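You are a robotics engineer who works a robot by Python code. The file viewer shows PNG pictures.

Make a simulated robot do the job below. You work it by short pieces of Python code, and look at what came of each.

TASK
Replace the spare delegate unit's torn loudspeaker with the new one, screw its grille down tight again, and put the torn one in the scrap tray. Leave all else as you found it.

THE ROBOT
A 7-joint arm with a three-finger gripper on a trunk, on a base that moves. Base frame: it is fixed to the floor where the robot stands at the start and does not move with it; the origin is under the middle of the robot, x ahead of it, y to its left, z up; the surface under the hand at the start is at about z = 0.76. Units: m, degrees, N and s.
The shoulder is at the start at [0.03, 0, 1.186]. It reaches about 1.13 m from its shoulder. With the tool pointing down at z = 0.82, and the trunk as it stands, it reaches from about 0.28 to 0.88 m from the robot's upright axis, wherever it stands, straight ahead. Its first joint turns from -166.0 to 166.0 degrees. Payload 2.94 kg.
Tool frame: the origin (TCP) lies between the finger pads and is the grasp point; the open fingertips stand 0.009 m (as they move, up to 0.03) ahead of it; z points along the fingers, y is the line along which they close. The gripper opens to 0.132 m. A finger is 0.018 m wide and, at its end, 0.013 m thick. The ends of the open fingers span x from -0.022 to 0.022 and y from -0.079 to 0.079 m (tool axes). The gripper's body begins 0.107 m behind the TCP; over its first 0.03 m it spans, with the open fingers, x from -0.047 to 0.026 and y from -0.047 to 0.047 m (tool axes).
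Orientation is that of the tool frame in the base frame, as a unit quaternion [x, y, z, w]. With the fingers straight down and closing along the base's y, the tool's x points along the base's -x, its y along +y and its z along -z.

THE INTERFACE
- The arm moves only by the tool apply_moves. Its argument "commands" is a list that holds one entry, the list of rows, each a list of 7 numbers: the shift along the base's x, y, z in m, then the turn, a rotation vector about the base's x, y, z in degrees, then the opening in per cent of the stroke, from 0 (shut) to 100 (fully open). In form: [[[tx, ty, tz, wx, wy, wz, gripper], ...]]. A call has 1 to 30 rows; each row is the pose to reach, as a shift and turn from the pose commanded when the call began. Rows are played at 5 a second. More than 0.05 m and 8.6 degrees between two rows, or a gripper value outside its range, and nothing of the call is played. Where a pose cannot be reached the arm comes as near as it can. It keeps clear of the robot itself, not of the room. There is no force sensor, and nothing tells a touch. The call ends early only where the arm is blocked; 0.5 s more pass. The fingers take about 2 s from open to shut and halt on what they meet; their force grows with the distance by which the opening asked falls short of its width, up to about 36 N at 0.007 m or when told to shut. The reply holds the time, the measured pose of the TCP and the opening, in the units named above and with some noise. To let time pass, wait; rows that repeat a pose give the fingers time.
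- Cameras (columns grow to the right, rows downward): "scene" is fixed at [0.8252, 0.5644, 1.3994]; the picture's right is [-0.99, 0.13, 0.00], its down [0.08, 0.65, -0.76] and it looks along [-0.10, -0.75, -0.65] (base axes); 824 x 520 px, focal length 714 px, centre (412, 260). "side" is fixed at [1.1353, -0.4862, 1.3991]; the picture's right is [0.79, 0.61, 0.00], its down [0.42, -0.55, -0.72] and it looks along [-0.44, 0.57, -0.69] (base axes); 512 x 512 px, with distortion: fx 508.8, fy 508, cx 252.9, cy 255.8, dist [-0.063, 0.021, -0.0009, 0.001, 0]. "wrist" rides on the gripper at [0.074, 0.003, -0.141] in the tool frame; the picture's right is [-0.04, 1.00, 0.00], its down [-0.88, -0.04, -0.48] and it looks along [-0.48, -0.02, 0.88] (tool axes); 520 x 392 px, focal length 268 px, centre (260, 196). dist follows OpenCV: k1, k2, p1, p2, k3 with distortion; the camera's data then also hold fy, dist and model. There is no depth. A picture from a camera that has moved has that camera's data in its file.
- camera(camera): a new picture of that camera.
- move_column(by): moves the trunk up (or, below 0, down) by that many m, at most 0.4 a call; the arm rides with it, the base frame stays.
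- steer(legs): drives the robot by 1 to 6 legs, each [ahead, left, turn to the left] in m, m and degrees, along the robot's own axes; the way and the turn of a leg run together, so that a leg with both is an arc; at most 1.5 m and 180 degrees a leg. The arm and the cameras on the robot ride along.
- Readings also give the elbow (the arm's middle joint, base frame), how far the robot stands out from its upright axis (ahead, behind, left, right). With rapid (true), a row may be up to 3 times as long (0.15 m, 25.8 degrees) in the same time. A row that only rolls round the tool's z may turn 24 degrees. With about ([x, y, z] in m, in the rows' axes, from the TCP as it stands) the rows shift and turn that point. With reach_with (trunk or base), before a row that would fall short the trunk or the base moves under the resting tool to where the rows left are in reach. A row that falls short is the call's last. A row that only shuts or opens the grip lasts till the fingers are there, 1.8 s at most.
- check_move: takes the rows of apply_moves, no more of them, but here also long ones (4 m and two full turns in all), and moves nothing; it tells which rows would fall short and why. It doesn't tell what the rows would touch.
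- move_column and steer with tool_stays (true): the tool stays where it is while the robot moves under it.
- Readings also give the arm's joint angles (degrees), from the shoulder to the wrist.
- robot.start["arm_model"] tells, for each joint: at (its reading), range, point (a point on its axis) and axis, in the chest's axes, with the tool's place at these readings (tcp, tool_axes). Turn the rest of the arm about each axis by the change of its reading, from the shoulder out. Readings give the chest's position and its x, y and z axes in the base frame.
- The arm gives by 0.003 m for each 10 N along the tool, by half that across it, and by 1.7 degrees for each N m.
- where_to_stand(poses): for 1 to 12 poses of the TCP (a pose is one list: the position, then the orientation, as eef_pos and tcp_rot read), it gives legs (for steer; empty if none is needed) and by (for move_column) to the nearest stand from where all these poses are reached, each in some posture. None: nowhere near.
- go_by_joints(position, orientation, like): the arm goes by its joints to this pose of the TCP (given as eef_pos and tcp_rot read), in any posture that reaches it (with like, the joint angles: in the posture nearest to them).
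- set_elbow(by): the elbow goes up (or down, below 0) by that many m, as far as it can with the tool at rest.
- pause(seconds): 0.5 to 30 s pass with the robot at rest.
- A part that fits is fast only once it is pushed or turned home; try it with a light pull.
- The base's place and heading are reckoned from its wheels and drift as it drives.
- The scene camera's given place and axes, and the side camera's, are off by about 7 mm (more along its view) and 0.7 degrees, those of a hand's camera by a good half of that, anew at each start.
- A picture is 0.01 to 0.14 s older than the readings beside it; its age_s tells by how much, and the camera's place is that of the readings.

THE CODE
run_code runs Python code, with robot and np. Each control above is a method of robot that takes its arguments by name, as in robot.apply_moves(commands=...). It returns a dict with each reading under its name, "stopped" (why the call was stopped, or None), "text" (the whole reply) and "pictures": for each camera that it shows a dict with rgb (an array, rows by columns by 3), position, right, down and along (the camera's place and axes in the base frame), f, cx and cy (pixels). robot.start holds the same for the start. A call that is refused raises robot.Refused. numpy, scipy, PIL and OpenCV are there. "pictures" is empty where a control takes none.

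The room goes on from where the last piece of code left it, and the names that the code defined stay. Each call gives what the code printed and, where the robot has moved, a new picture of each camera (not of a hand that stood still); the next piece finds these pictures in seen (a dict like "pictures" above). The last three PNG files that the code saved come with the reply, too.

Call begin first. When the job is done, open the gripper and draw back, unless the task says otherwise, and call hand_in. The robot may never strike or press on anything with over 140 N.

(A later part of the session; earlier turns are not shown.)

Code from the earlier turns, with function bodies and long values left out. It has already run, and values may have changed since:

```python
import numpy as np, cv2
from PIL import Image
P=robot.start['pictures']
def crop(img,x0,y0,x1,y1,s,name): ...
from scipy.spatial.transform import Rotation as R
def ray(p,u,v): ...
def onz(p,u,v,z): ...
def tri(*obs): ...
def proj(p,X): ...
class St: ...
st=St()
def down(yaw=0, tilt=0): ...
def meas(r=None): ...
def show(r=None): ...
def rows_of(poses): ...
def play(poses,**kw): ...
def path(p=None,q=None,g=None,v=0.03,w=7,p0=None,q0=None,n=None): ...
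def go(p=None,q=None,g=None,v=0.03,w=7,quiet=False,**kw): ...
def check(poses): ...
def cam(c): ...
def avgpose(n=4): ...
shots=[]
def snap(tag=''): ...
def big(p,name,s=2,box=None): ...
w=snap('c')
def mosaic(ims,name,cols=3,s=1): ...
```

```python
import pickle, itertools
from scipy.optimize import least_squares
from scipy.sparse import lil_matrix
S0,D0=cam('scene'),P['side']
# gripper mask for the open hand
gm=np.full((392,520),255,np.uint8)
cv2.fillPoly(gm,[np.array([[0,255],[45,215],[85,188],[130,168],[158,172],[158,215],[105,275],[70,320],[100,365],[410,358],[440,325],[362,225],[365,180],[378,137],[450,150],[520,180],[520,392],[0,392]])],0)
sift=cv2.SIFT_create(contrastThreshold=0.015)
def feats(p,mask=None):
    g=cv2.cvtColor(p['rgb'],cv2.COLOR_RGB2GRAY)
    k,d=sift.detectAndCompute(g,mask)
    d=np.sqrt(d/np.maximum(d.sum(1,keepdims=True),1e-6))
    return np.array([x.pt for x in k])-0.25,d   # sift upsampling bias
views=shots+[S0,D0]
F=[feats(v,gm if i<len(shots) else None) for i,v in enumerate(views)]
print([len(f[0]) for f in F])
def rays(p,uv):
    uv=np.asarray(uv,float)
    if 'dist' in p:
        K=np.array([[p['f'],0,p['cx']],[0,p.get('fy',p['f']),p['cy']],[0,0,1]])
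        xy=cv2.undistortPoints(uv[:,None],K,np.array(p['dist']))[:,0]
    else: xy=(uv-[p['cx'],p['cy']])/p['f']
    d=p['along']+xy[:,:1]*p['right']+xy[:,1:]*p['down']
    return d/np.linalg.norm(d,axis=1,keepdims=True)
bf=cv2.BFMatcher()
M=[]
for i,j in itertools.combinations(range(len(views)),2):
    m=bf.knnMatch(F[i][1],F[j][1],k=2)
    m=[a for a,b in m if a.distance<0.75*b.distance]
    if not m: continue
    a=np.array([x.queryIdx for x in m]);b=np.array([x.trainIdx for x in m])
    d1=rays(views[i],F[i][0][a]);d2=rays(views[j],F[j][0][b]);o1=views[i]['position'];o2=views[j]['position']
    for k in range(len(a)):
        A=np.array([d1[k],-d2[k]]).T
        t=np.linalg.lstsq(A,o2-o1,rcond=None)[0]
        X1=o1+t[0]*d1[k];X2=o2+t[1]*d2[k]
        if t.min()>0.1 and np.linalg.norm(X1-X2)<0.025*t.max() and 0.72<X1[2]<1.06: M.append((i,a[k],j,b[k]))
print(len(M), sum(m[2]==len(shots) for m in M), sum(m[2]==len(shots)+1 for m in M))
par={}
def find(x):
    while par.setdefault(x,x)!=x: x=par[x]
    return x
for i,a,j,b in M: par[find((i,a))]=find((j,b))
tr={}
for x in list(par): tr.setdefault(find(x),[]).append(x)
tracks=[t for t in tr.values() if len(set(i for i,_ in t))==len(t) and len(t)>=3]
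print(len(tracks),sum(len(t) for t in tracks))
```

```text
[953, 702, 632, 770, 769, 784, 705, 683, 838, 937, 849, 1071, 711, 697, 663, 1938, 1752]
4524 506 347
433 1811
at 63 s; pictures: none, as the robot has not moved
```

```python
def camRT(p):
    Rm=np.array([p['right'],p['down'],p['along']]).T
    return R.from_matrix(Rm),np.array(p['position'])
def corrected(p,c):
    Rm,t=camRT(p)
    t2=t+Rm.apply(c[:3]); R2=(Rm*R.from_rotvec(c[3:6])).as_matrix()
    q=dict(p); q.update(position=t2,right=R2[:,0],down=R2[:,1],along=R2[:,2]); return q
def projN(p,X):
    v=X-p['position']; z=v@p['along']; x=v@p['right']/z; y=v@p['down']/z
    if 'dist' in p:
        k1,k2,p1,p2,k3=p['dist'];r2=x*x+y*y;g=1+k1*r2+k2*r2**2+k3*r2**3
        x,y=x*g+2*p1*x*y+p2*(r2+2*x*x),y*g+p1*(r2+2*y*y)+2*p2*x*y
    return np.stack([p['cx']+p['f']*x,p['cy']+p.get('fy',p['f'])*y],-1)
nS=len(shots)
def runBA(tracks,off=0.0,sig=0.0003,x0=None):
    oi=np.array([i for t in tracks for i,_ in t]); ot=np.array([k for k,t in enumerate(tracks) for _ in t])
    uv=np.array([F[i][0][a] for t in tracks for i,a in t])+off
    X0=np.array([tri(*[(views[i],*F[i][0][a]) for i,a in t])[0] for t in tracks])
    nc=18+6*nS
    def res(x):
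        X=x[nc:].reshape(-1,3); r=np.zeros((len(oi),2))
        for i,v in enumerate(views):
            c=x[:6]+x[18+6*i:24+6*i] if i<nS else x[6+6*(i-nS):12+6*(i-nS)]
            m=oi==i; r[m]=projN(corrected(v,c),X[ot[m]])-uv[m]
        pr=x[18:nc].reshape(-1,6)/np.array([sig]*3+[sig*2]*3)*0.3
        return np.concatenate([r.ravel(),pr.ravel()])
    Sp=lil_matrix((2*len(oi)+6*nS,nc+3*len(tracks)),dtype=int)
    for k,(i,t) in enumerate(zip(oi,ot)):
        Sp[2*k:2*k+2,nc+3*t:nc+3*t+3]=1
        if i<nS: Sp[2*k:2*k+2,:6]=1; Sp[2*k:2*k+2,18+6*i:24+6*i]=1
        else: Sp[2*k:2*k+2,6+6*(i-nS):12+6*(i-nS)]=1
    for k in range(6*nS): Sp[2*len(oi)+k,18+k]=1
    x=np.concatenate([np.zeros(nc) if x0 is None else x0[:nc],X0.ravel()])
    # own Gauss-Newton with IRLS
    from scipy.optimize._numdiff import approx_derivative, group_columns
    import scipy.sparse as sp, scipy.sparse.linalg as spl
    Sp=Sp.tocsc(); grp=group_columns(Sp)
    for it in range(25):
        r=res(x); J=approx_derivative(res,x,method='2-point',abs_step=1e-6,sparsity=(Sp,grp))
        e=np.linalg.norm(r[:2*len(oi)].reshape(-1,2),axis=1); s=max(0.5,5*0.7**it)
        w=np.concatenate([np.repeat(1/(1+(e/s)**2),2),np.ones(6*nS)])
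        H=(J.T@sp.diags(w)@J).tocsc(); dx=spl.spsolve(H+sp.identity(len(x))*1.0,-J.T@(w*r)); x=x+dx
    e=np.linalg.norm(res(x)[:2*len(oi)].reshape(-1,2),axis=1)
    print('median',np.median(e),[round(float(np.median(e[oi==i])),2) for i in range(len(views))],[(oi==i).sum() for i in (nS,nS+1)])
    for k in range(3): print(x[6*k:6*k+3]*1000,np.degrees(x[6*k+3:6*k+6]))
    print('per shot rms',x[18:nc].reshape(-1,6).std(0)*[1000,1000,1000,57,57,57])
    return x,e,oi,ot
x,e,oi,ot=runBA(tracks,0.5)
x2,_,_,_=runBA(tracks,0.0)
```

```text
median 0.2396607696812055 [0.29, 0.19, 0.2, 0.26, 0.24, 0.26, 0.26, 0.36, 0.27, 0.29, 0.32, 0.27, 0.22, 0.18, 0.19, 0.2, 0.18] [np.int64(123), np.int64(64)]
[-1.1814  0.9331 10.165 ] [ 0.3037  0.4518 -0.0924]
[3.984  5.8233 5.5493] [0.272  0.2556 0.0643]
[ 0.0393  4.6422 -1.6152] [-0.3483  0.1149 -0.152 ]
per shot rms [0.3463 0.4202 0.2786 0.0371 0.0334 0.0326]
median 0.2455673049192771 [0.3, 0.19, 0.2, 0.25, 0.22, 0.29, 0.26, 0.36, 0.28, 0.27, 0.32, 0.26, 0.19, 0.19, 0.18, 0.19, 0.19] [np.int64(123), np.int64(64)]
[-0.7186  1.3685  9.624 ] [ 0.233   0.4891 -0.104 ]
[3.9274 6.1028 5.5306] [0.2743 0.2959 0.0405]
[ 0.1264  4.402  -1.7661] [-0.3902  0.1683 -0.1443]
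per shot rms [0.3464 0.4258 0.2975 0.0373 0.0308 0.035 ]
at 63 s; pictures: none, as the robot has not moved
```

```python
def go2(p,q,**k):
    ang=np.degrees((q*st.R.inv()).magnitude())
    return go(p,q,**k)
go([0.74,-0.05,1.12],down(-20),quiet=True)
lst=[([0.64,0.12,1.06],down(20,-22)),([0.68,0.12,1.03],down(20,25)),([0.68,0.08,1.07],R.from_euler('x',-30,degrees=True)*down(10)),([0.66,0.16,1.08],R.from_euler('x',25,degrees=True)*down(0)),([0.66,0.12,1.08],down(-60,25)),([0.66,0.12,1.06],down(0,38))]
n0=len(shots)
for i,(p,q) in enumerate(lst):
    go(p,q); snap('t%d'%i)
go([0.66,0.12,1.12],down(0))
mosaic([s['rgb'] for s in shots[n0:]],'a.png')
```

```text
t 68.5 p [0.6401 0.1205 1.0614] err mm [0.1 0.5 1.4] rot err [-0.05 -0.13 -0.31] open 0.1321 J [-9.5, 4.5, 33.2, 95.6, 8.9, 24.9, -17.6] stop None
t 71.4 p [0.6804 0.1193 1.0316] err mm [ 0.4 -0.7  1.6] rot err [ 0.23 -0.08  0.14] open 0.1321 J [-11.7, 45.4, 14.2, 56.3, -3.3, 88.3, -7.6] stop None
t 74.3 p [0.6789 0.0793 1.0702] err mm [-1.1 -0.7  0.2] rot err [ 0.24 -0.16  0.01] open 0.1321 J [-18.1, 28.3, 22.5, 72.2, -30.4, 69.6, 22.1] stop None
t 77.9 p [0.6562 0.1583 1.0828] err mm [-3.8 -1.7  2.8] rot err [-0.04 -0.14  0.09] open 0.1321 J [-4.0, 18.9, 26.0, 80.2, 30.3, 56.8, -13.5] stop None
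t 81.8 p [0.659  0.1205 1.0805] err mm [-1.   0.5  0.5] rot err [-0.11 -0.14  0.03] open 0.1321 J [-1.7, 29.1, 18.6, 73.2, 22.9, 72.5, 52.1] stop None
t 85.1 p [0.6593 0.1196 1.0614] err mm [-0.7 -0.4  1.4] rot err [ 0.04 -0.08  0.11] open 0.1321 J [-8.5, 52.8, 9.5, 49.4, 5.5, 105.4, 8.0] stop None
t 87.7 p [0.661  0.1187 1.1216] err mm [ 1.  -1.3  1.6] rot err [-0.    0.11  0.11] open 0.1321 J [-10.7, 19.4, 20.8, 77.1, -0.1, 62.5, 10.7] stop None
at 88 s; pictures: scene, wrist, side, a.png
```

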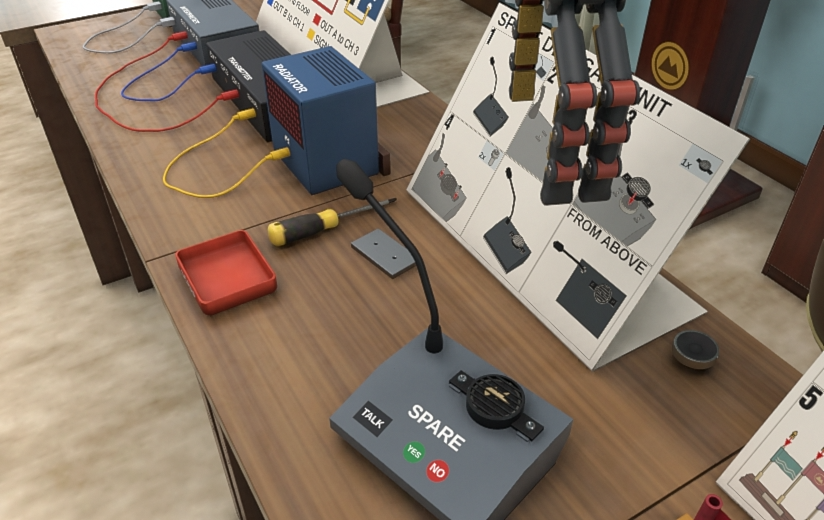

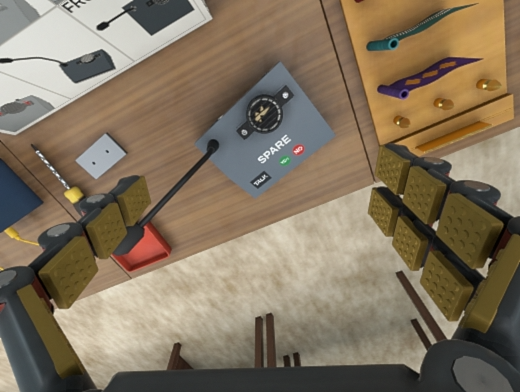

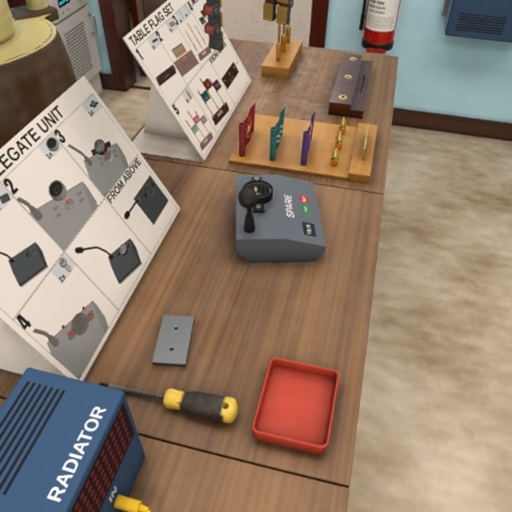

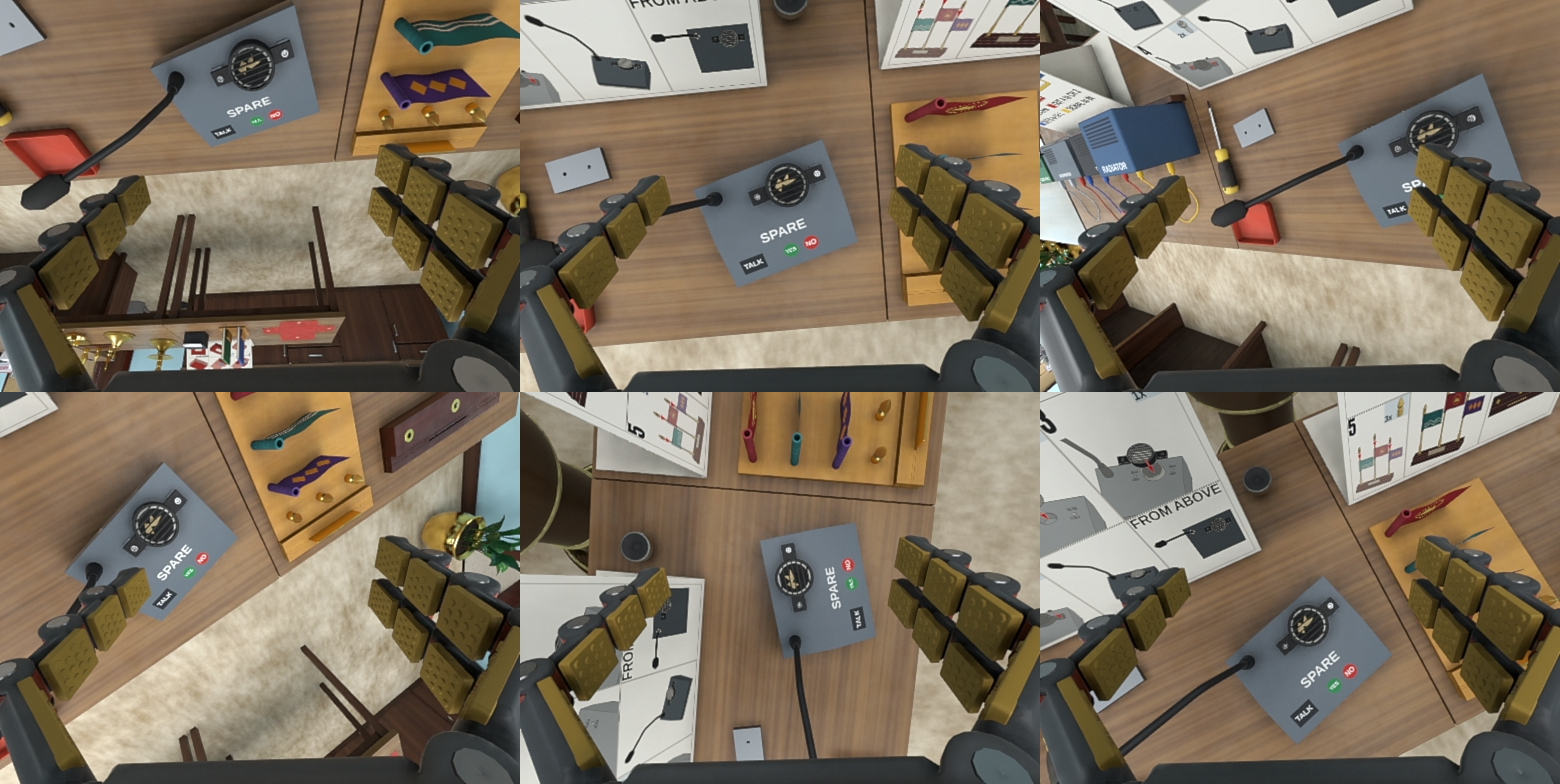

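```python
views=shots+[S0,D0]; nS=len(shots)
F=[feats(v,gm if i<len(shots) else None) for i,v in enumerate(views)]
vc=[corrected(v,x[:6]) for v in shots]+[corrected(S0,x[6:12]),corrected(D0,x[12:18])]
M=[]
for i,j in itertools.combinations(range(len(views)),2):
    m=bf.knnMatch(F[i][1],F[j][1],k=2)
    m=[a for a,b in m if a.distance<0.8*b.distance]
    if not m: continue
    a=np.array([x_.queryIdx for x_ in m]);b=np.array([x_.trainIdx for x_ in m])
    d1=rays(vc[i],F[i][0][a]);d2=rays(vc[j],F[j][0][b]);o1=vc[i]['position'];o2=vc[j]['position']
    for k in range(len(a)):
        A=np.array([d1[k],-d2[k]]).T
        t=np.linalg.lstsq(A,o2-o1,rcond=None)[0]
        X1=o1+t[0]*d1[k];X2=o2+t[1]*d2[k]
        if t.min()>0.1 and np.linalg.norm(X1-X2)<0.012*t.max() and 0.72<X1[2]<1.06: M.append((i,a[k],j,b[k]))
par={}
for i,a,j,b in M: par[find((i,a))]=find((j,b))
tr={}
for x_ in list(par): tr.setdefault(find(x_),[]).append(x_)
tracks=[t for t in tr.values() if len(set(i for i,_ in t))==len(t) and len(t)>=3]
print(len(tracks))
x,e,oi,ot=runBA(tracks,0.5)
x2,_,_,_=runBA(tracks,0.0)
Xs=x[18+6*nS:].reshape(-1,3)
print(np.histogram(Xs[:,2],bins=np.arange(0.74,0.85,0.002)))
```

```text
680
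median 0.24824824643584686 [0.23, 0.24, 0.2, 0.26, 0.27, 0.26, 0.25, 0.26, 0.24, 0.3, 0.3, 0.3, 0.23, 0.18, 0.2, 0.31, 0.21, 0.34, 0.34, 0.24, 0.2, 0.21, 0.21] [np.int64(177), np.int64(91)]
[-1.2821  2.056   7.8869] [ 0.307  0.468 -0.099]
[2.8828 4.28   3.3834] [0.2808 0.3102 0.0339]
[ 0.0516  2.1881 -3.5502] [-0.3866  0.1336 -0.1698]
per shot rms [0.4205 0.3815 0.3083 0.0326 0.0356 0.0301]
median 0.25035392450210253 [0.24, 0.24, 0.2, 0.27, 0.26, 0.27, 0.24, 0.27, 0.26, 0.28, 0.33, 0.3, 0.23, 0.18, 0.19, 0.3, 0.21, 0.32, 0.32, 0.24, 0.21, 0.23, 0.2] [np.int64(177), np.int64(91)]
[-0.8016  2.3783  7.6958] [ 0.2461  0.5002 -0.1043]
[2.8957 4.6944 3.8412] [0.2724 0.3502 0.0221]
[ 0.3715  2.4178 -3.3844] [-0.4255  0.1685 -0.1298]
per shot rms [0.418  0.38   0.2924 0.0333 0.0323 0.0339]
(array([ 1,  1,  1,  1,  3,  2,  5,  8, 12, 26, 30, 21, 17, 14, 17,  7, 10, 11,  5, 11,  9, 11, 11,  4,  6, 12,  7,  7,  8,  9,  4, 15, 13,  2,  5, 23, 30, 13,
       11, 13, 16,  9,  9, 14, 31,  9,  6,  9,  7,  5,  7,  6,  4,  4]), array([0.74 , 0.742, 0.744, 0.746, 0.748, 0.75 , 0.752, 0.754, 0.756, 0.758, 0.76 , 0.762, 0.764, 0.766, 0.768, 0.77 , 0.772, 0.774, 0.776, 0.778, 0.78 ,
       0.782, 0.784, 0.786, 0.788, 0.79 , 0.792, 0.794, 0.796, 0.798, 0.8  , 0.802, 0.804, 0.806, 0.808, 0.81 , 0.812, 0.814, 0.816, 0.818, 0.82 , 0.822,
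       0.824, 0.826, 0.828, 0.83 , 0.832, 0.834, 0.836, 0.838, 0.84 , 0.842, 0.844, 0.846, 0.848]))
at 88 s; pictures: none, as the robot has not moved
```

```python
CAL={'wrist':x[:6].copy(),'scene':x[6:12].copy(),'side':x[12:18].copy()}
VC={s['tag']:corrected(s,x[:6]+x[18+6*i:24+6*i]) for i,s in enumerate(shots)}
Sc=corrected(S0,CAL['scene']); Dc=corrected(D0,CAL['side'])
pickle.dump((CAL,),open('cal.pkl','wb'))
def cc(c,n=1):
    ps=[cam(c) for i in range(n)]
    p=corrected(ps[-1],CAL[c]); p['raw']=ps[-1]
    if n>1: p['rgb']=np.mean([q['rgb'] for q in ps],0).round().astype(np.uint8)
    return p
def ortho(p,c,half,res,z=None,ex=(0,1,0),ey=(1,0,0),grid=0.01):
    # picture right = ex, picture down = ey
    c=np.array(c,float); n=int(round(2*half/res)); a=(np.arange(n)+0.5-n/2)*res
    X=c+a[None,:,None]*np.array(ex)+a[:,None,None]*np.array(ey)
    uv=(projN(p,X)-0.5).astype(np.float32)
    im=cv2.remap(p['rgb'],uv[...,0],uv[...,1],cv2.INTER_CUBIC)
    if grid:
        k=int(half/grid)
        for i in range(-k,k+1):
            for j in range(-k,k+1):
                u=int(round(n/2+i*grid/res));v=int(round(n/2+j*grid/res))
                cv2.circle(im,(u,v),2 if (i==0 and j==0) else 1,(255,0,255) if (i==0 or j==0) else (0,255,255),-1)
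    return im
ims=[ortho(v,[0.678,0.125,0.818],0.07,0.00028) for v in [VC['c'],VC['v0'],VC['v1'],VC['v5'],VC['t1'],Sc]]
mosaic(ims,'a.png')
```

```text
at 88 s; pictures: a.png
```

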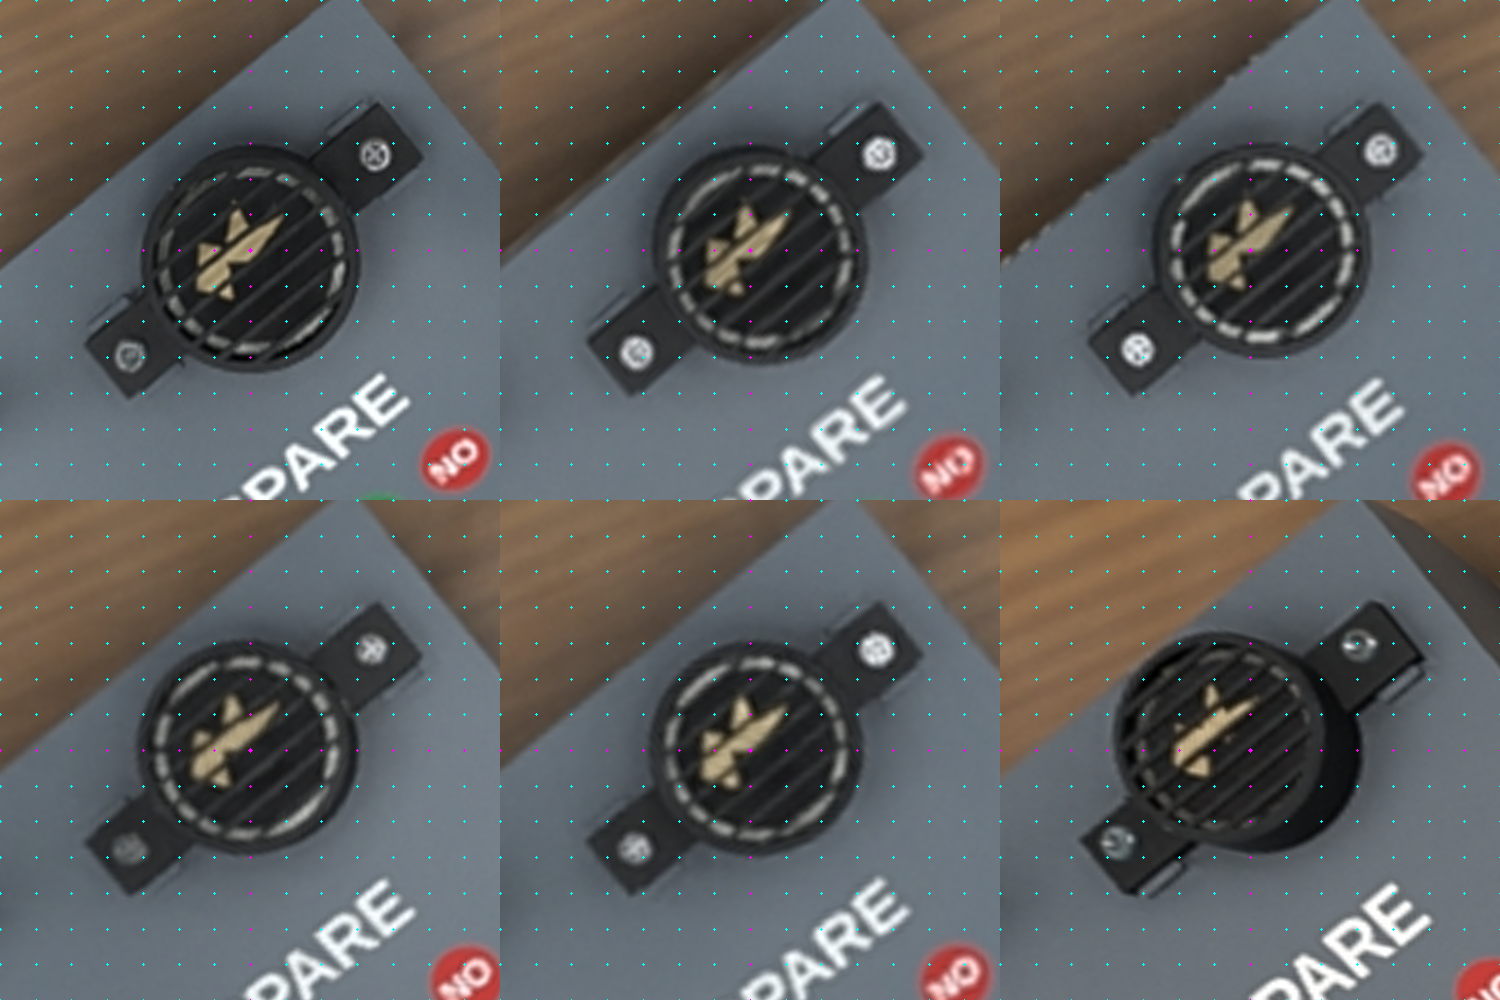

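```python
def o2w(c,half,res,u,v,ex=(0,1,0),ey=(1,0,0)):
    n=int(round(2*half/res)); return np.array(c,float)+(u%n-n/2)*res*np.array(ex)+(v%n-n/2)*res*np.array(ey)
def triO(vs,c,half,res,uvs):
    return tri(*[(v,*proj(v,o2w(c,half,res,*uv))) for v,uv in zip(vs,uvs)])
vs=[VC['c'],VC['v0'],VC['v1'],VC['v5'],VC['t1'],Sc]; c=[0.678,0.125,0.818]
print('screw A (near mic)',triO(vs,c,.07,.00028,[(129,355),(636,353),(1137,349),(128,849),(634,848),(1117,842)]))
print('screw B',triO(vs,c,.07,.00028,[(375,155),(879,153),(1380,150),(371,649),(876,649),(1358,645)]))
print('ear corner',triO(vs,c,.07,.00028,[(131,399),(632,398),(1133,396),(131,896),(632,897),(1128,893)]))
print('ear corner',triO(vs,c,.07,.00028,[(424,157),(924,156),(1424,155),(423,656),(923,655),(1419,653)]))
print('grille top',triO(vs,c,.07,.00028,[(251,264),(761,257),(1262,249),(246,747),(755,747),(1220,733)]))
ims=[ortho(v,[0.82,-0.24,0.775],0.125,0.0005) for v in [VC['d0'],VC['d1'],VC['d2'],VC['d3'],Sc,Dc]]
mosaic(ims,'a.png')
ims=[ortho(v,[0.425,0.045,0.775],0.06,0.00024) for v in [VC['s1'],VC['v1'],VC['v4'],VC['t4'],VC['t5'],Sc]]
mosaic(ims,'b.png')
```

```text
screw A (near mic) (array([0.705 , 0.0928, 0.824 ]), [0.0003, 0.0001, 0.0, 0.0003, 0.0002, 0.0001])
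screw B (array([0.6503, 0.1596, 0.824 ]), [0.0001, 0.0002, 0.0, 0.0001, 0.0001, 0.0002])
ear corner (array([0.7187, 0.0921, 0.8198]), [0.0001, 0.0003, 0.0001, 0.0001, 0.0002, 0.0004])
ear corner (array([0.6515, 0.1734, 0.8195]), [0.0002, 0.0001, 0.0002, 0.0003, 0.0002, 0.0003])
grille top (array([0.6772, 0.1263, 0.8307]), [0.0006, 0.0001, 0.0005, 0.0005, 0.0003, 0.0007])
at 88 s; pictures: a.png, b.png
```

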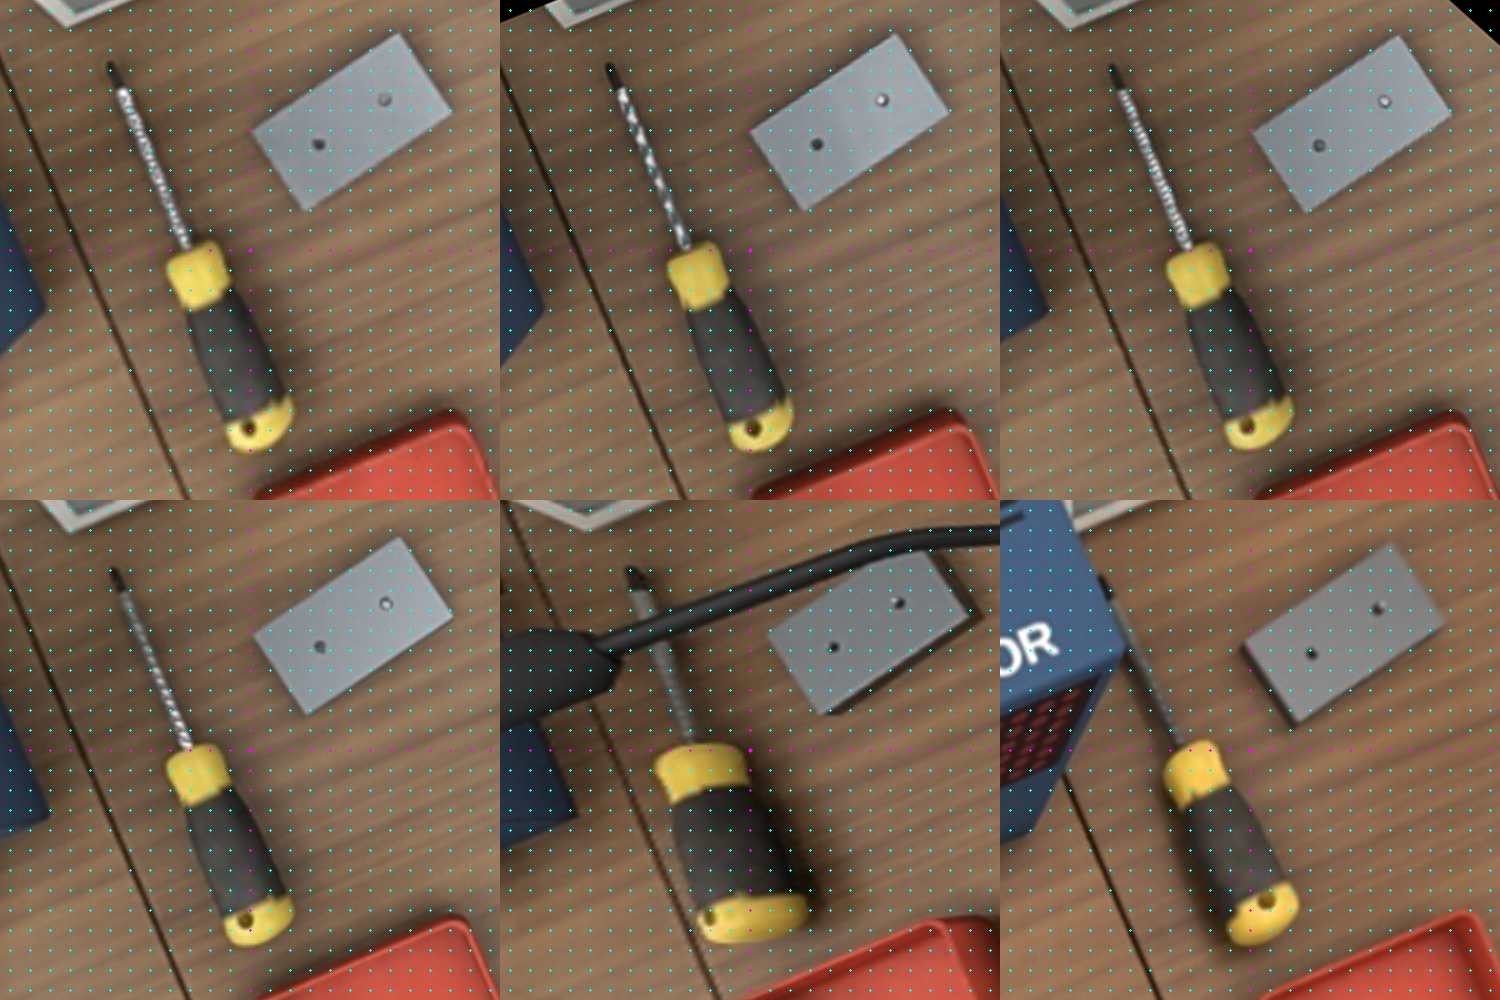

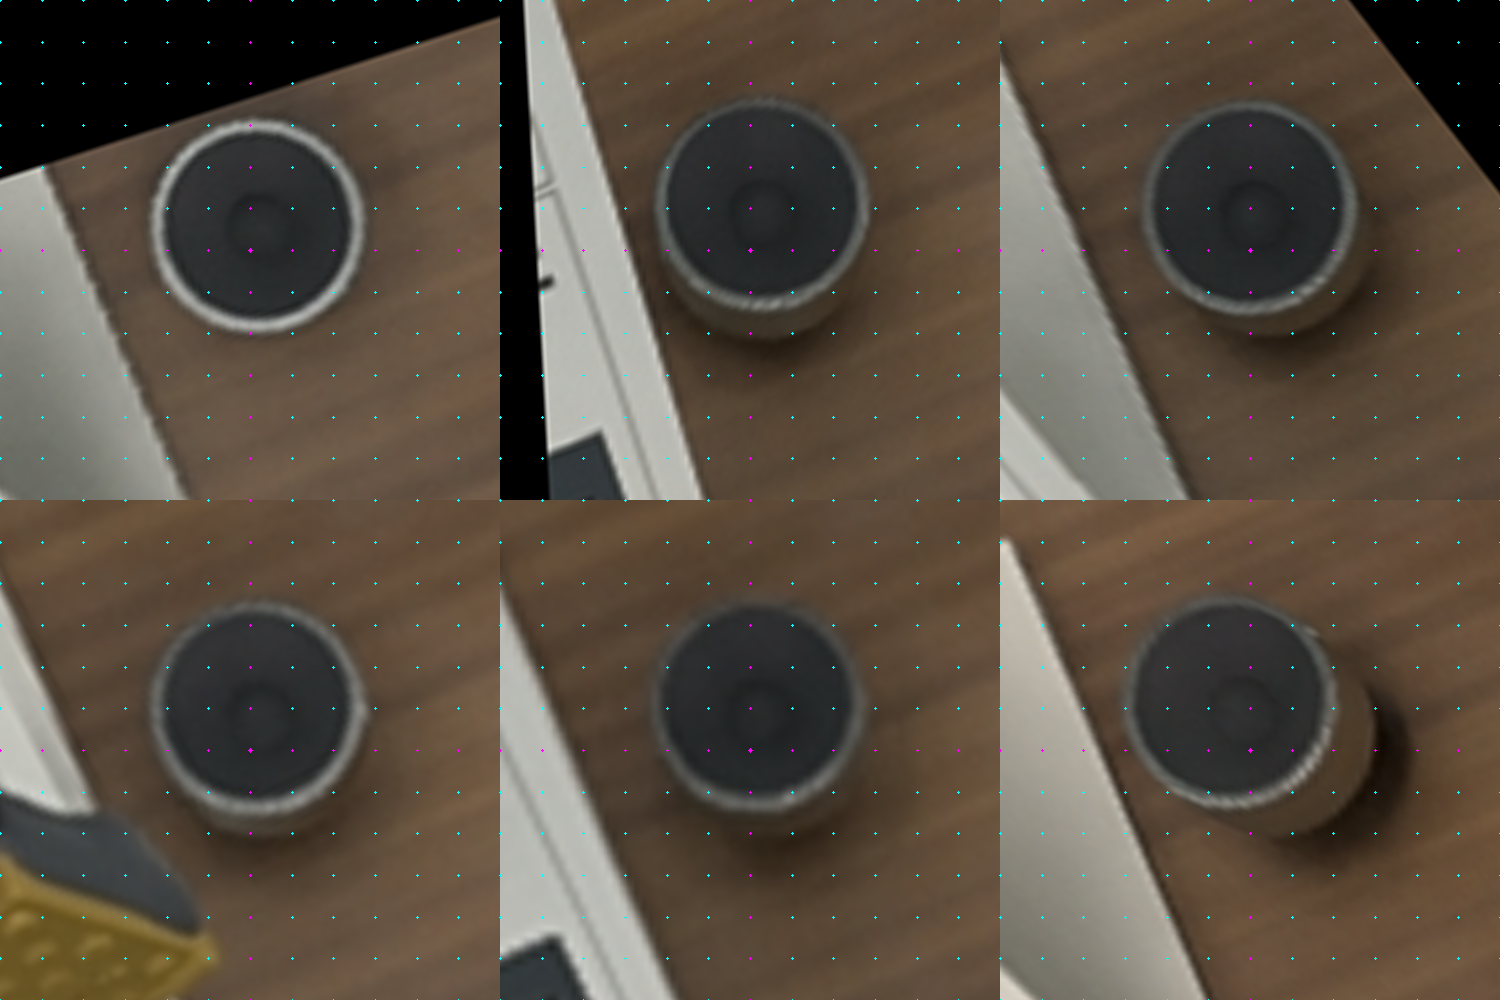

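```python
vs=[VC['d0'],VC['d1'],VC['d2'],VC['d3'],Sc,Dc]; c=[0.82,-0.24,0.775]; a=(c,.125,.0005)
print('hole1',triO(vs,*a,[(384.5,100),(882,100),(1385,101.5),(386,604),(899,603),(1378,609)]))
print('hole2',triO(vs,*a,[(319,144.5),(817,144.5),(1319,145.5),(320,647),(834,647),(1312,653.5)]))
print('tip',triO(vs[:5],*a,[(110,62),(608,63),(1111,65),(113,567),(630,566)]))
print('shaft root',triO(vs,*a,[(189,248),(687,249),(1189,249),(188,748),(690,745),(1184,745)]))
print('butt',triO(vs,*a,[(268,448),(768,449),(1266,446),(266,943),(762,942),(1271,938)]))
print('hang hole',triO(vs,*a,[(249,428),(753,428),(1247,426),(246,921),(709,917),(1267,901)]))
vs=[VC['s1'],VC['v1'],VC['v4'],VC['t4'],VC['t5'],Sc]
print('spk top',triO(vs,[0.425,0.045,0.775],0.06,0.00024,[(257,226),(762,204),(1250,208),(259,707),(758,707),(1230,703)]))
T=[('mic top',[(Sc,346,168),(Dc,249,226)]),('mic base',[(Sc,434,343),(Dc,246,236)]),
('sign top L',[(Sc,748,138),(Dc,85,77)]),('sign low L',[(Sc,594,369),(Dc,180,210)]),('sign low R',[(Sc,408,190),(VC['d3'],223,186)]),
('rad top near-front',[(Sc,297,86),(Dc,122,393)]),('rad top near-back',[(Sc,375,77),(Dc,30,370)]),('rad bottom front',[(Sc,312,194),(Dc,145,456)]),
('tray c1',[(Sc,243,231),(Dc,254,432)]),('tray c2',[(Sc,275,277),(Dc,273,359)]),('tray c3',[(Sc,204,303),(Dc,338,372)]),('tray c4',[(Sc,177,253),(Dc,326,446)]),
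('unit back R',[(Sc,573,420),(VC['c'],268,40)]),('unit front R',[(VC['b'],336,160),(VC['c'],370,177)]),('unit front L',[(Sc,330,418),(VC['c'],232,273)]),
('flag sign low',[(Sc,717,487),(Dc,204,161)])]
for n,o in T: print(n,tri(*o))
print('sign top R',onz(Sc,499,2,1.025))
for n,uv in dict(back1=(799,372),back0=(445,104),front0=(146,262),front1=(266,519)).items(): print(n,onz(Sc,*uv,0.761))
print('gap back',onz(VC['t4'],595-520,478-392,0.761),onz(VC['t4'],588-520,570-392,0.761))
```

```text
hole1 (array([ 0.7457, -0.1727,  0.7687]), [0.0001, 0.0004, 0.0001, 0.0004, 0.0001, 0.0001])
hole2 (array([ 0.768 , -0.206 ,  0.7686]), [0.0003, 0.0, 0.0001, 0.0002, 0.0001, 0.0001])
tip (array([ 0.7267, -0.3125,  0.766 ]), [0.0001, 0.0001, 0.0003, 0.0004, 0.0001])
shaft root (array([ 0.8187, -0.2713,  0.7745]), [0.0008, 0.0009, 0.0011, 0.0004, 0.0013, 0.0021])
butt (array([ 0.9162, -0.2309,  0.779 ]), [0.0009, 0.0012, 0.0005, 0.0007, 0.0014, 0.0008])
hang hole (array([ 0.9016, -0.2383,  0.7914]), [0.0001, 0.0003, 0.0002, 0.0004, 0.0003, 0.0003])
spk top (array([0.4197, 0.0483, 0.7839]), [0.0004, 0.0001, 0.0002, 0.0005, 0.0005, 0.0004])
mic top (array([ 0.8144, -0.0896,  0.9654]), [0.0103, 0.0103])
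mic base (array([0.7254, 0.028 , 0.8094]), [0.0015, 0.0015])
sign top L (array([ 0.4065, -0.0082,  1.0248]), [0.0014, 0.0014])
sign low L (array([0.5405, 0.0498, 0.7627]), [0.0017, 0.0017])
sign low R (array([ 0.7082, -0.3338,  0.7654]), [0.0017, 0.0017])
rad top near-front (array([ 0.8612, -0.3536,  0.9374]), [0.0034, 0.0034])
rad top near-back (array([ 0.7501, -0.3936,  0.9237]), [0.004, 0.004])
rad bottom front (array([ 0.8539, -0.3465,  0.7624]), [0.0007, 0.0007])
tray c1 (array([ 0.9503, -0.2412,  0.7819]), [0.0008, 0.0008])
tray c2 (array([ 0.9044, -0.1358,  0.7844]), [0.0004, 0.0004])
tray c3 (array([ 0.9903, -0.0979,  0.7849]), [0.0005, 0.0005])
tray c4 (array([ 1.0349, -0.2016,  0.784 ]), [0.0008, 0.0008])
unit back R (array([0.6044, 0.1524, 0.8146]), [0.0001, 0.0001])
unit front R (array([0.7216, 0.2488, 0.7992]), [0.0004, 0.0004])
unit front L (array([0.8438, 0.1039, 0.7954]), [0.0001, 0.0001])
flag sign low (array([0.4644, 0.2111, 0.7606]), [0.0015, 0.0015])
sign top R [ 0.5703 -0.4001  1.025 ]
back1 [0.3037 0.0824 0.761 ]
back0 [ 0.6025 -0.607   0.761 ]
front0 [ 1.0817 -0.2165  0.761 ]
front1 [0.9114 0.1884 0.761 ]
gap back [0.2934 0.1181 0.761 ] [ 0.3514 -0.0317  0.761 ]
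at 88 s; pictures: none, as the robot has not moved
```

```python
go([0.72,0.16,1.0],down(-90))
ims=[];ims2=[]
for g in (100,60,45,35,25,10,0):
    go(g=g); robot.pause(seconds=0.5)
    s=cc('scene'); p,q=meas()
    ims.append(ortho(s,p+[0,0,0.03],0.09,0.00045,ex=(-1,0,0),ey=(0,0,-1)))
    ims2.append(cam('wrist')['rgb'])
mosaic(ims,'a.png',cols=4); mosaic(ims2[1:],'b.png',cols=3)
```

```text
t 90.7 p [0.7189 0.1599 1.0002] err mm [-1.1 -0.1  0.2] rot err [ 0.   -0.16 -0.  ] open 0.1321 J [-13.0, 33.6, 22.2, 68.0, -0.1, 55.7, 103.1] stop None
t 91.1 p [0.7186 0.1599 1.0001] err mm [-1.4 -0.1  0.1] rot err [ 0.08 -0.24  0.16] open 0.1321 J [-13.0, 33.6, 22.2, 67.9, 0.0, 55.7, 102.9] stop None
t 92.7 p [0.7186 0.1603 1.0005] err mm [-1.4  0.3  0.5] rot err [-0.    0.    0.24] open 0.0799 J [-13.1, 33.8, 22.1, 67.7, -0.2, 56.0, 103.0] stop None
t 94.2 p [0.7198 0.1615 1.0009] err mm [-0.2  1.5  0.9] rot err [-0.    0.    0.24] open 0.0594 J [-13.1, 33.9, 22.0, 67.6, -0.2, 56.2, 103.1] stop None
t 95.5 p [0.7199 0.1617 1.001 ] err mm [-0.1  1.7  1. ] rot err [-0.08  0.08  0.24] open 0.0459 J [-13.2, 34.0, 22.0, 67.5, -0.3, 56.3, 103.1] stop None
t 96.8 p [0.7188 0.1601 0.9998] err mm [-1.2  0.1 -0.2] rot err [-0.4   0.24  0.24] open 0.0332 J [-13.1, 33.9, 22.0, 67.7, -0.3, 56.3, 103.1] stop None
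t 98.2 p [0.7189 0.1599 1.0007] err mm [-1.1 -0.1  0.7] rot err [0.08 0.24 0.16] open 0.0129 J [-13.0, 33.8, 22.1, 67.7, 0.2, 56.2, 102.7] stop None
t 99.4 p [0.7191 0.16   1.0007] err mm [-0.9  0.   0.7] rot err [-0.    0.16  0.16] open 0.0 J [-13.0, 33.9, 22.0, 67.6, 0.1, 56.3, 102.8] stop None
at 100 s; pictures: scene, wrist, side, a.png, b.png
```

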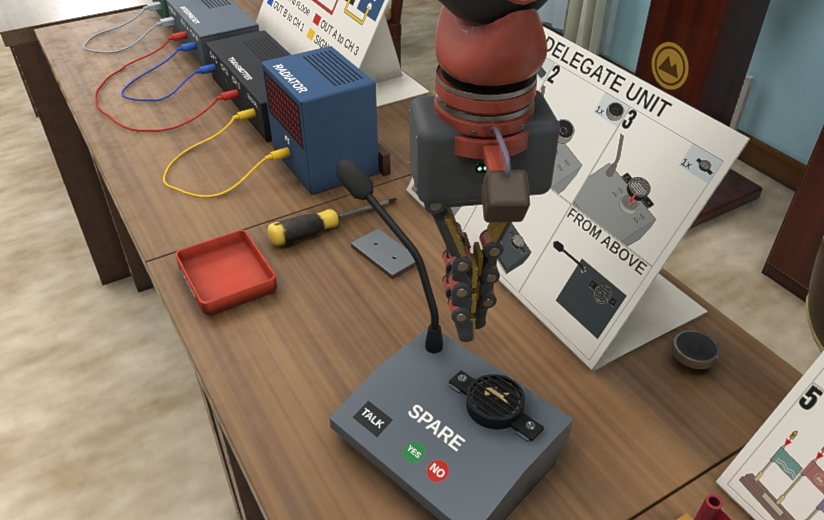

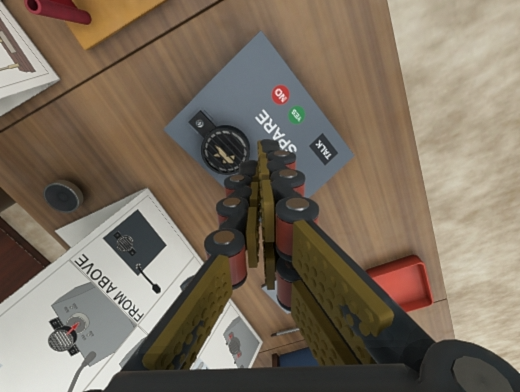

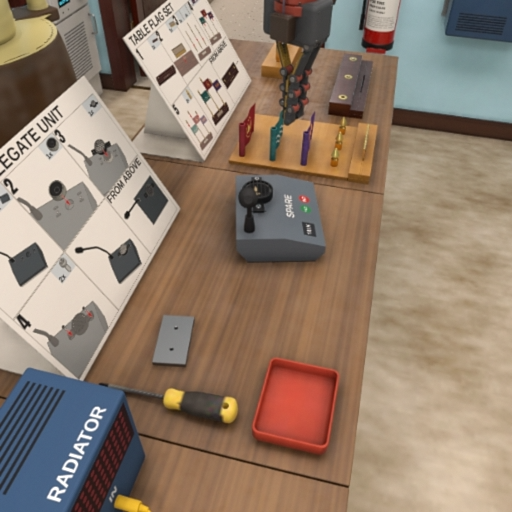

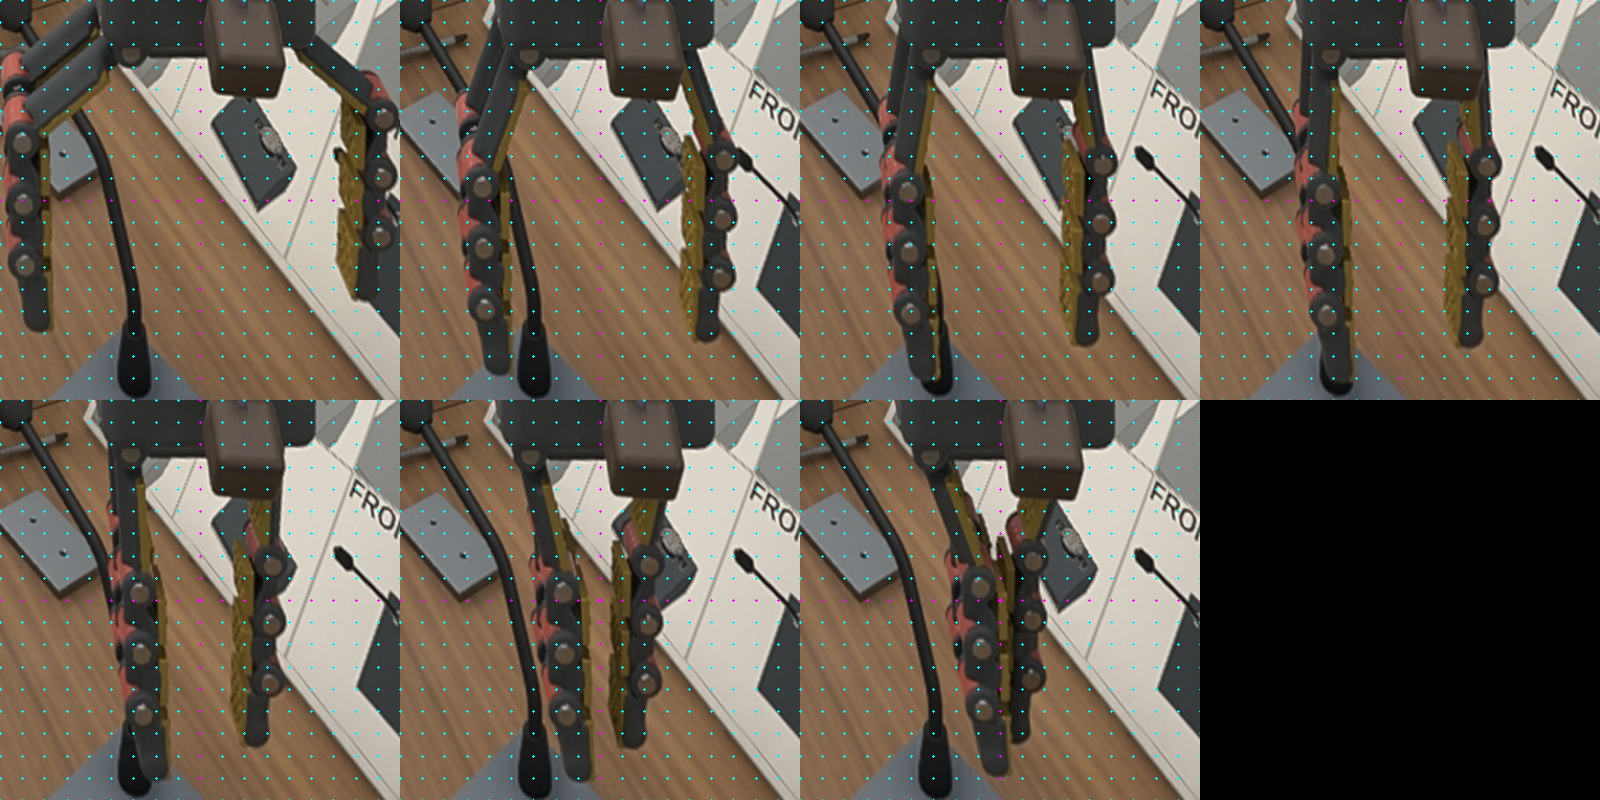

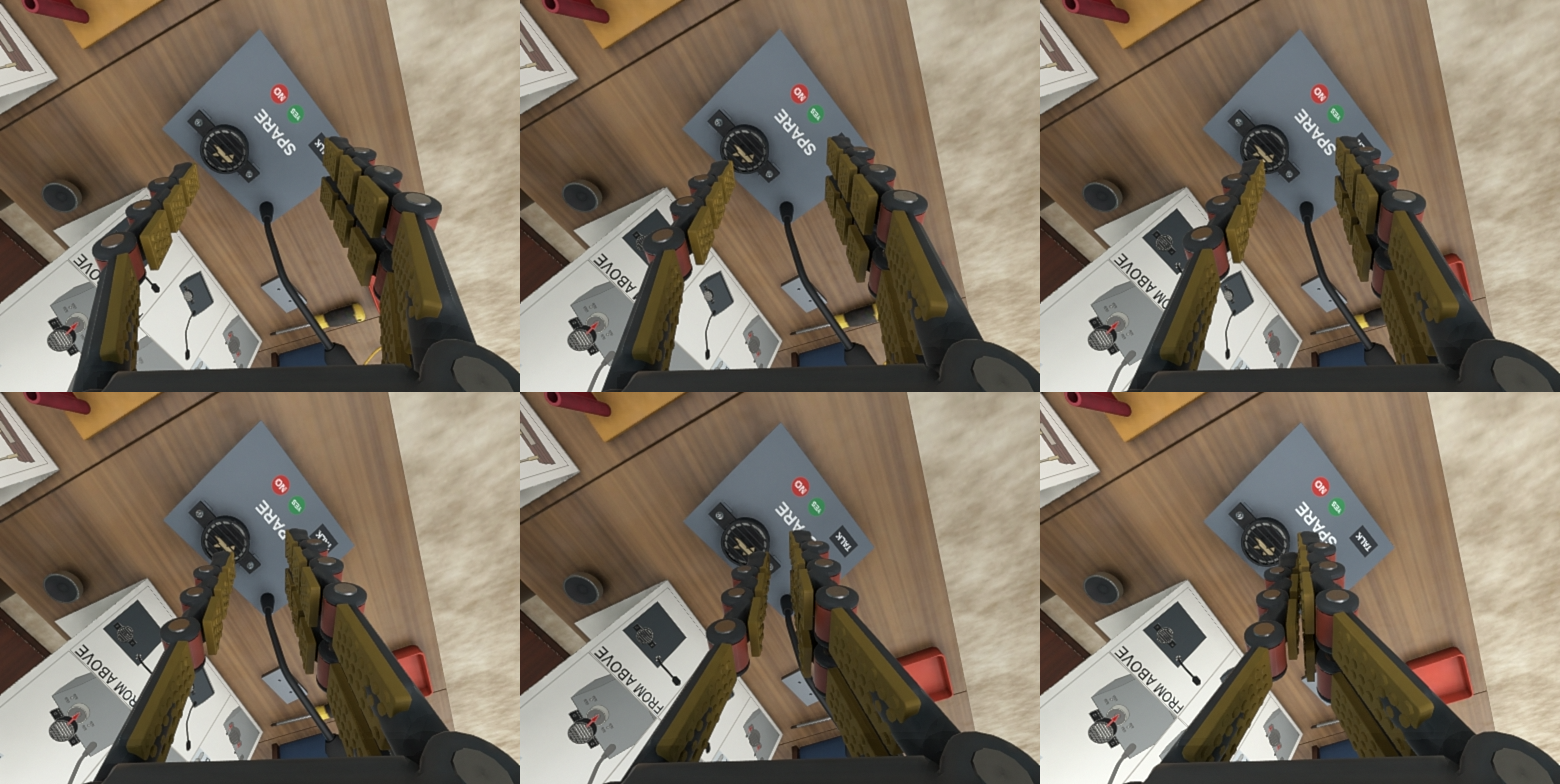

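```python
az=np.radians(22.9); N=np.array([np.cos(az),np.sin(az),0]); Tt=np.array([-np.sin(az),np.cos(az),0]); Z=np.array([0,0,1.])
def nt(p): return np.array([p@N,p@Tt,p[2]])
def W_(n,t,z): return n*N+t*Tt+z*Z
mh=tri((VC['a'],153,261),(Sc,355,179),(VC['t0'],45,190),(VC['t2'],189,212)); print(mh,nt(mh[0]))
mt=tri((VC['a'],141,272),(Sc,342,162),(VC['t0'],22,202),(VC['t2'],172,218)); print(mt,nt(mt[0]))
def frame(zv,xv):
    zv=np.array(zv,float);zv/=np.linalg.norm(zv);xv=np.array(xv,float);xv-=zv*(xv@zv);xv/=np.linalg.norm(xv)
    return R.from_matrix(np.array([xv,np.cross(zv,xv),zv]).T)
tip0=np.array([0.7267,-0.3125,0.766]); butt0=np.array([0.9162,-0.2309,0.779]); u0=(butt0-tip0)/np.linalg.norm(butt0-tip0)
print(u0,np.degrees(np.arctan2(u0[1],u0[0])))
go([0.72,0.10,1.12],down(-90),g=45)
for lean in (5,10,15,20):
    a=np.radians(lean); q=frame(np.sin(a)*N-np.cos(a)*Z,N)
    c=tip0+0.168*u0; p=c-q.apply([0,0,0.017])
    print(lean,p); check([(np.array([0.75,-0.2,1.1]),down(-157),45),(p+[0,0,0.08],q,45),(p,q,45)])
```

```text
(array([ 0.7978, -0.0583,  0.9771]), [0.0024, 0.0002, 0.0013, 0.0012]) [ 0.7122 -0.3641  0.9771]
(array([ 0.8091, -0.0755,  0.9877]), [0.0028, 0.0006, 0.0014, 0.0016]) [ 0.7159 -0.3844  0.9877]
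[0.9166 0.3947 0.0629] 23.29704303858269
t 102.2 p [0.719  0.1001 1.1207] err mm [-1.   0.1  0.7] rot err [-0.24  0.24  0.16] open 0.0588 J [-8.3, 27.7, 17.7, 67.6, -0.2, 66.8, 98.2] stop None
5 [ 0.8793 -0.2468  0.7935]
would fall short: row 3 (row 3: the arm is stretched; short by 0.037 m and 0.0 degrees; the last pose is in reach with the trunk moved by -0.1 m; with reach_with the robot looks for a place from which the rows are in reach)
10 [ 0.878  -0.2473  0.7933]
every row is in reach
15 [ 0.8766 -0.2479  0.793 ]
every row is in reach
20 [ 0.8753 -0.2485  0.7925]
every row is in reach
at 102 s; pictures: scene, wrist, side
```

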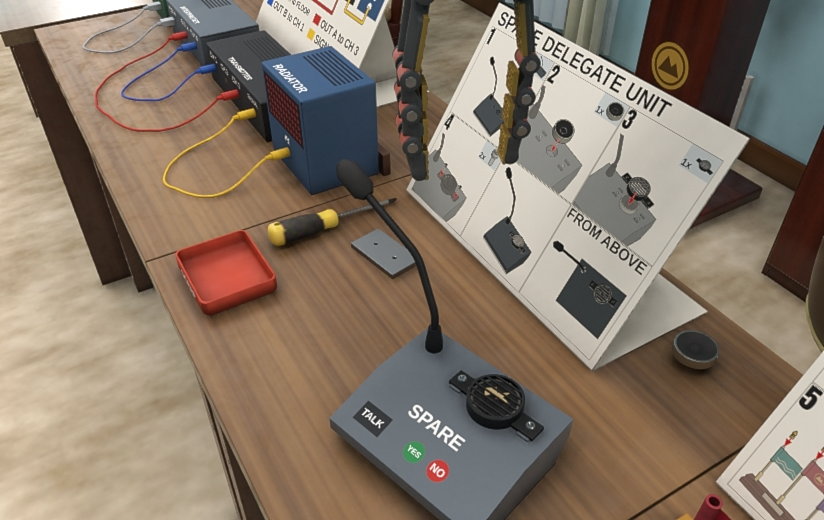

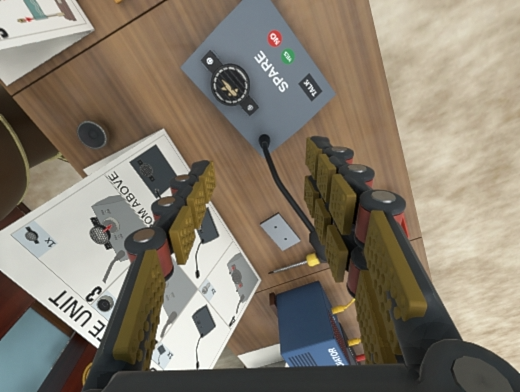

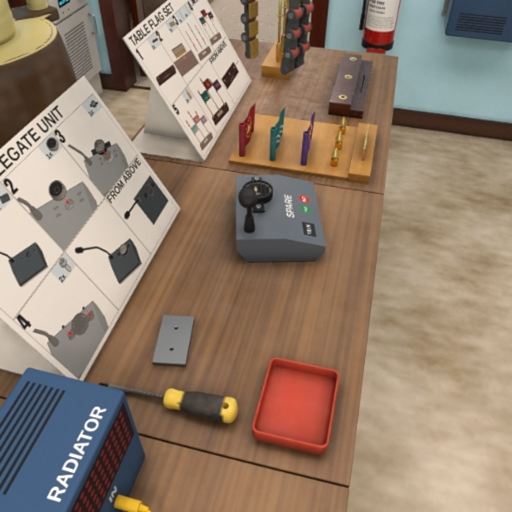

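```python
a=np.radians(13); qg=frame(np.sin(a)*N-np.cos(a)*Z,N)
cg=tip0+0.168*u0; pg=cg-qg.apply([0,0,0.017]); print(pg,nt(pg))
go(W_(0.63,-0.55,1.08),qg)
go(pg+qg.apply([0,0,-0.07]))
w=snap('h0'); big(w,'a.png',2)
```

```text
[ 0.8772 -0.2477  0.7931] [ 0.7117 -0.5695  0.7931]
t 105.9 p [ 0.7972 -0.2641  1.0806] err mm [ 2.8 -2.6  0.6] rot err [-0.1   0.09  0.19] open 0.0588 J [22.0, 41.7, 14.3, 53.8, 10.4, 61.1, 130.6] stop None
t 108.1 p [ 0.8623 -0.2545  0.8612] err mm [-0.4 -0.7 -0.1] rot err [-0.1   0.09  0.19] open 0.0588 J [19.8, 66.6, 12.5, 38.1, 10.9, 53.5, 131.4] stop None
at 109 s; pictures: scene, wrist, side, a.png
```

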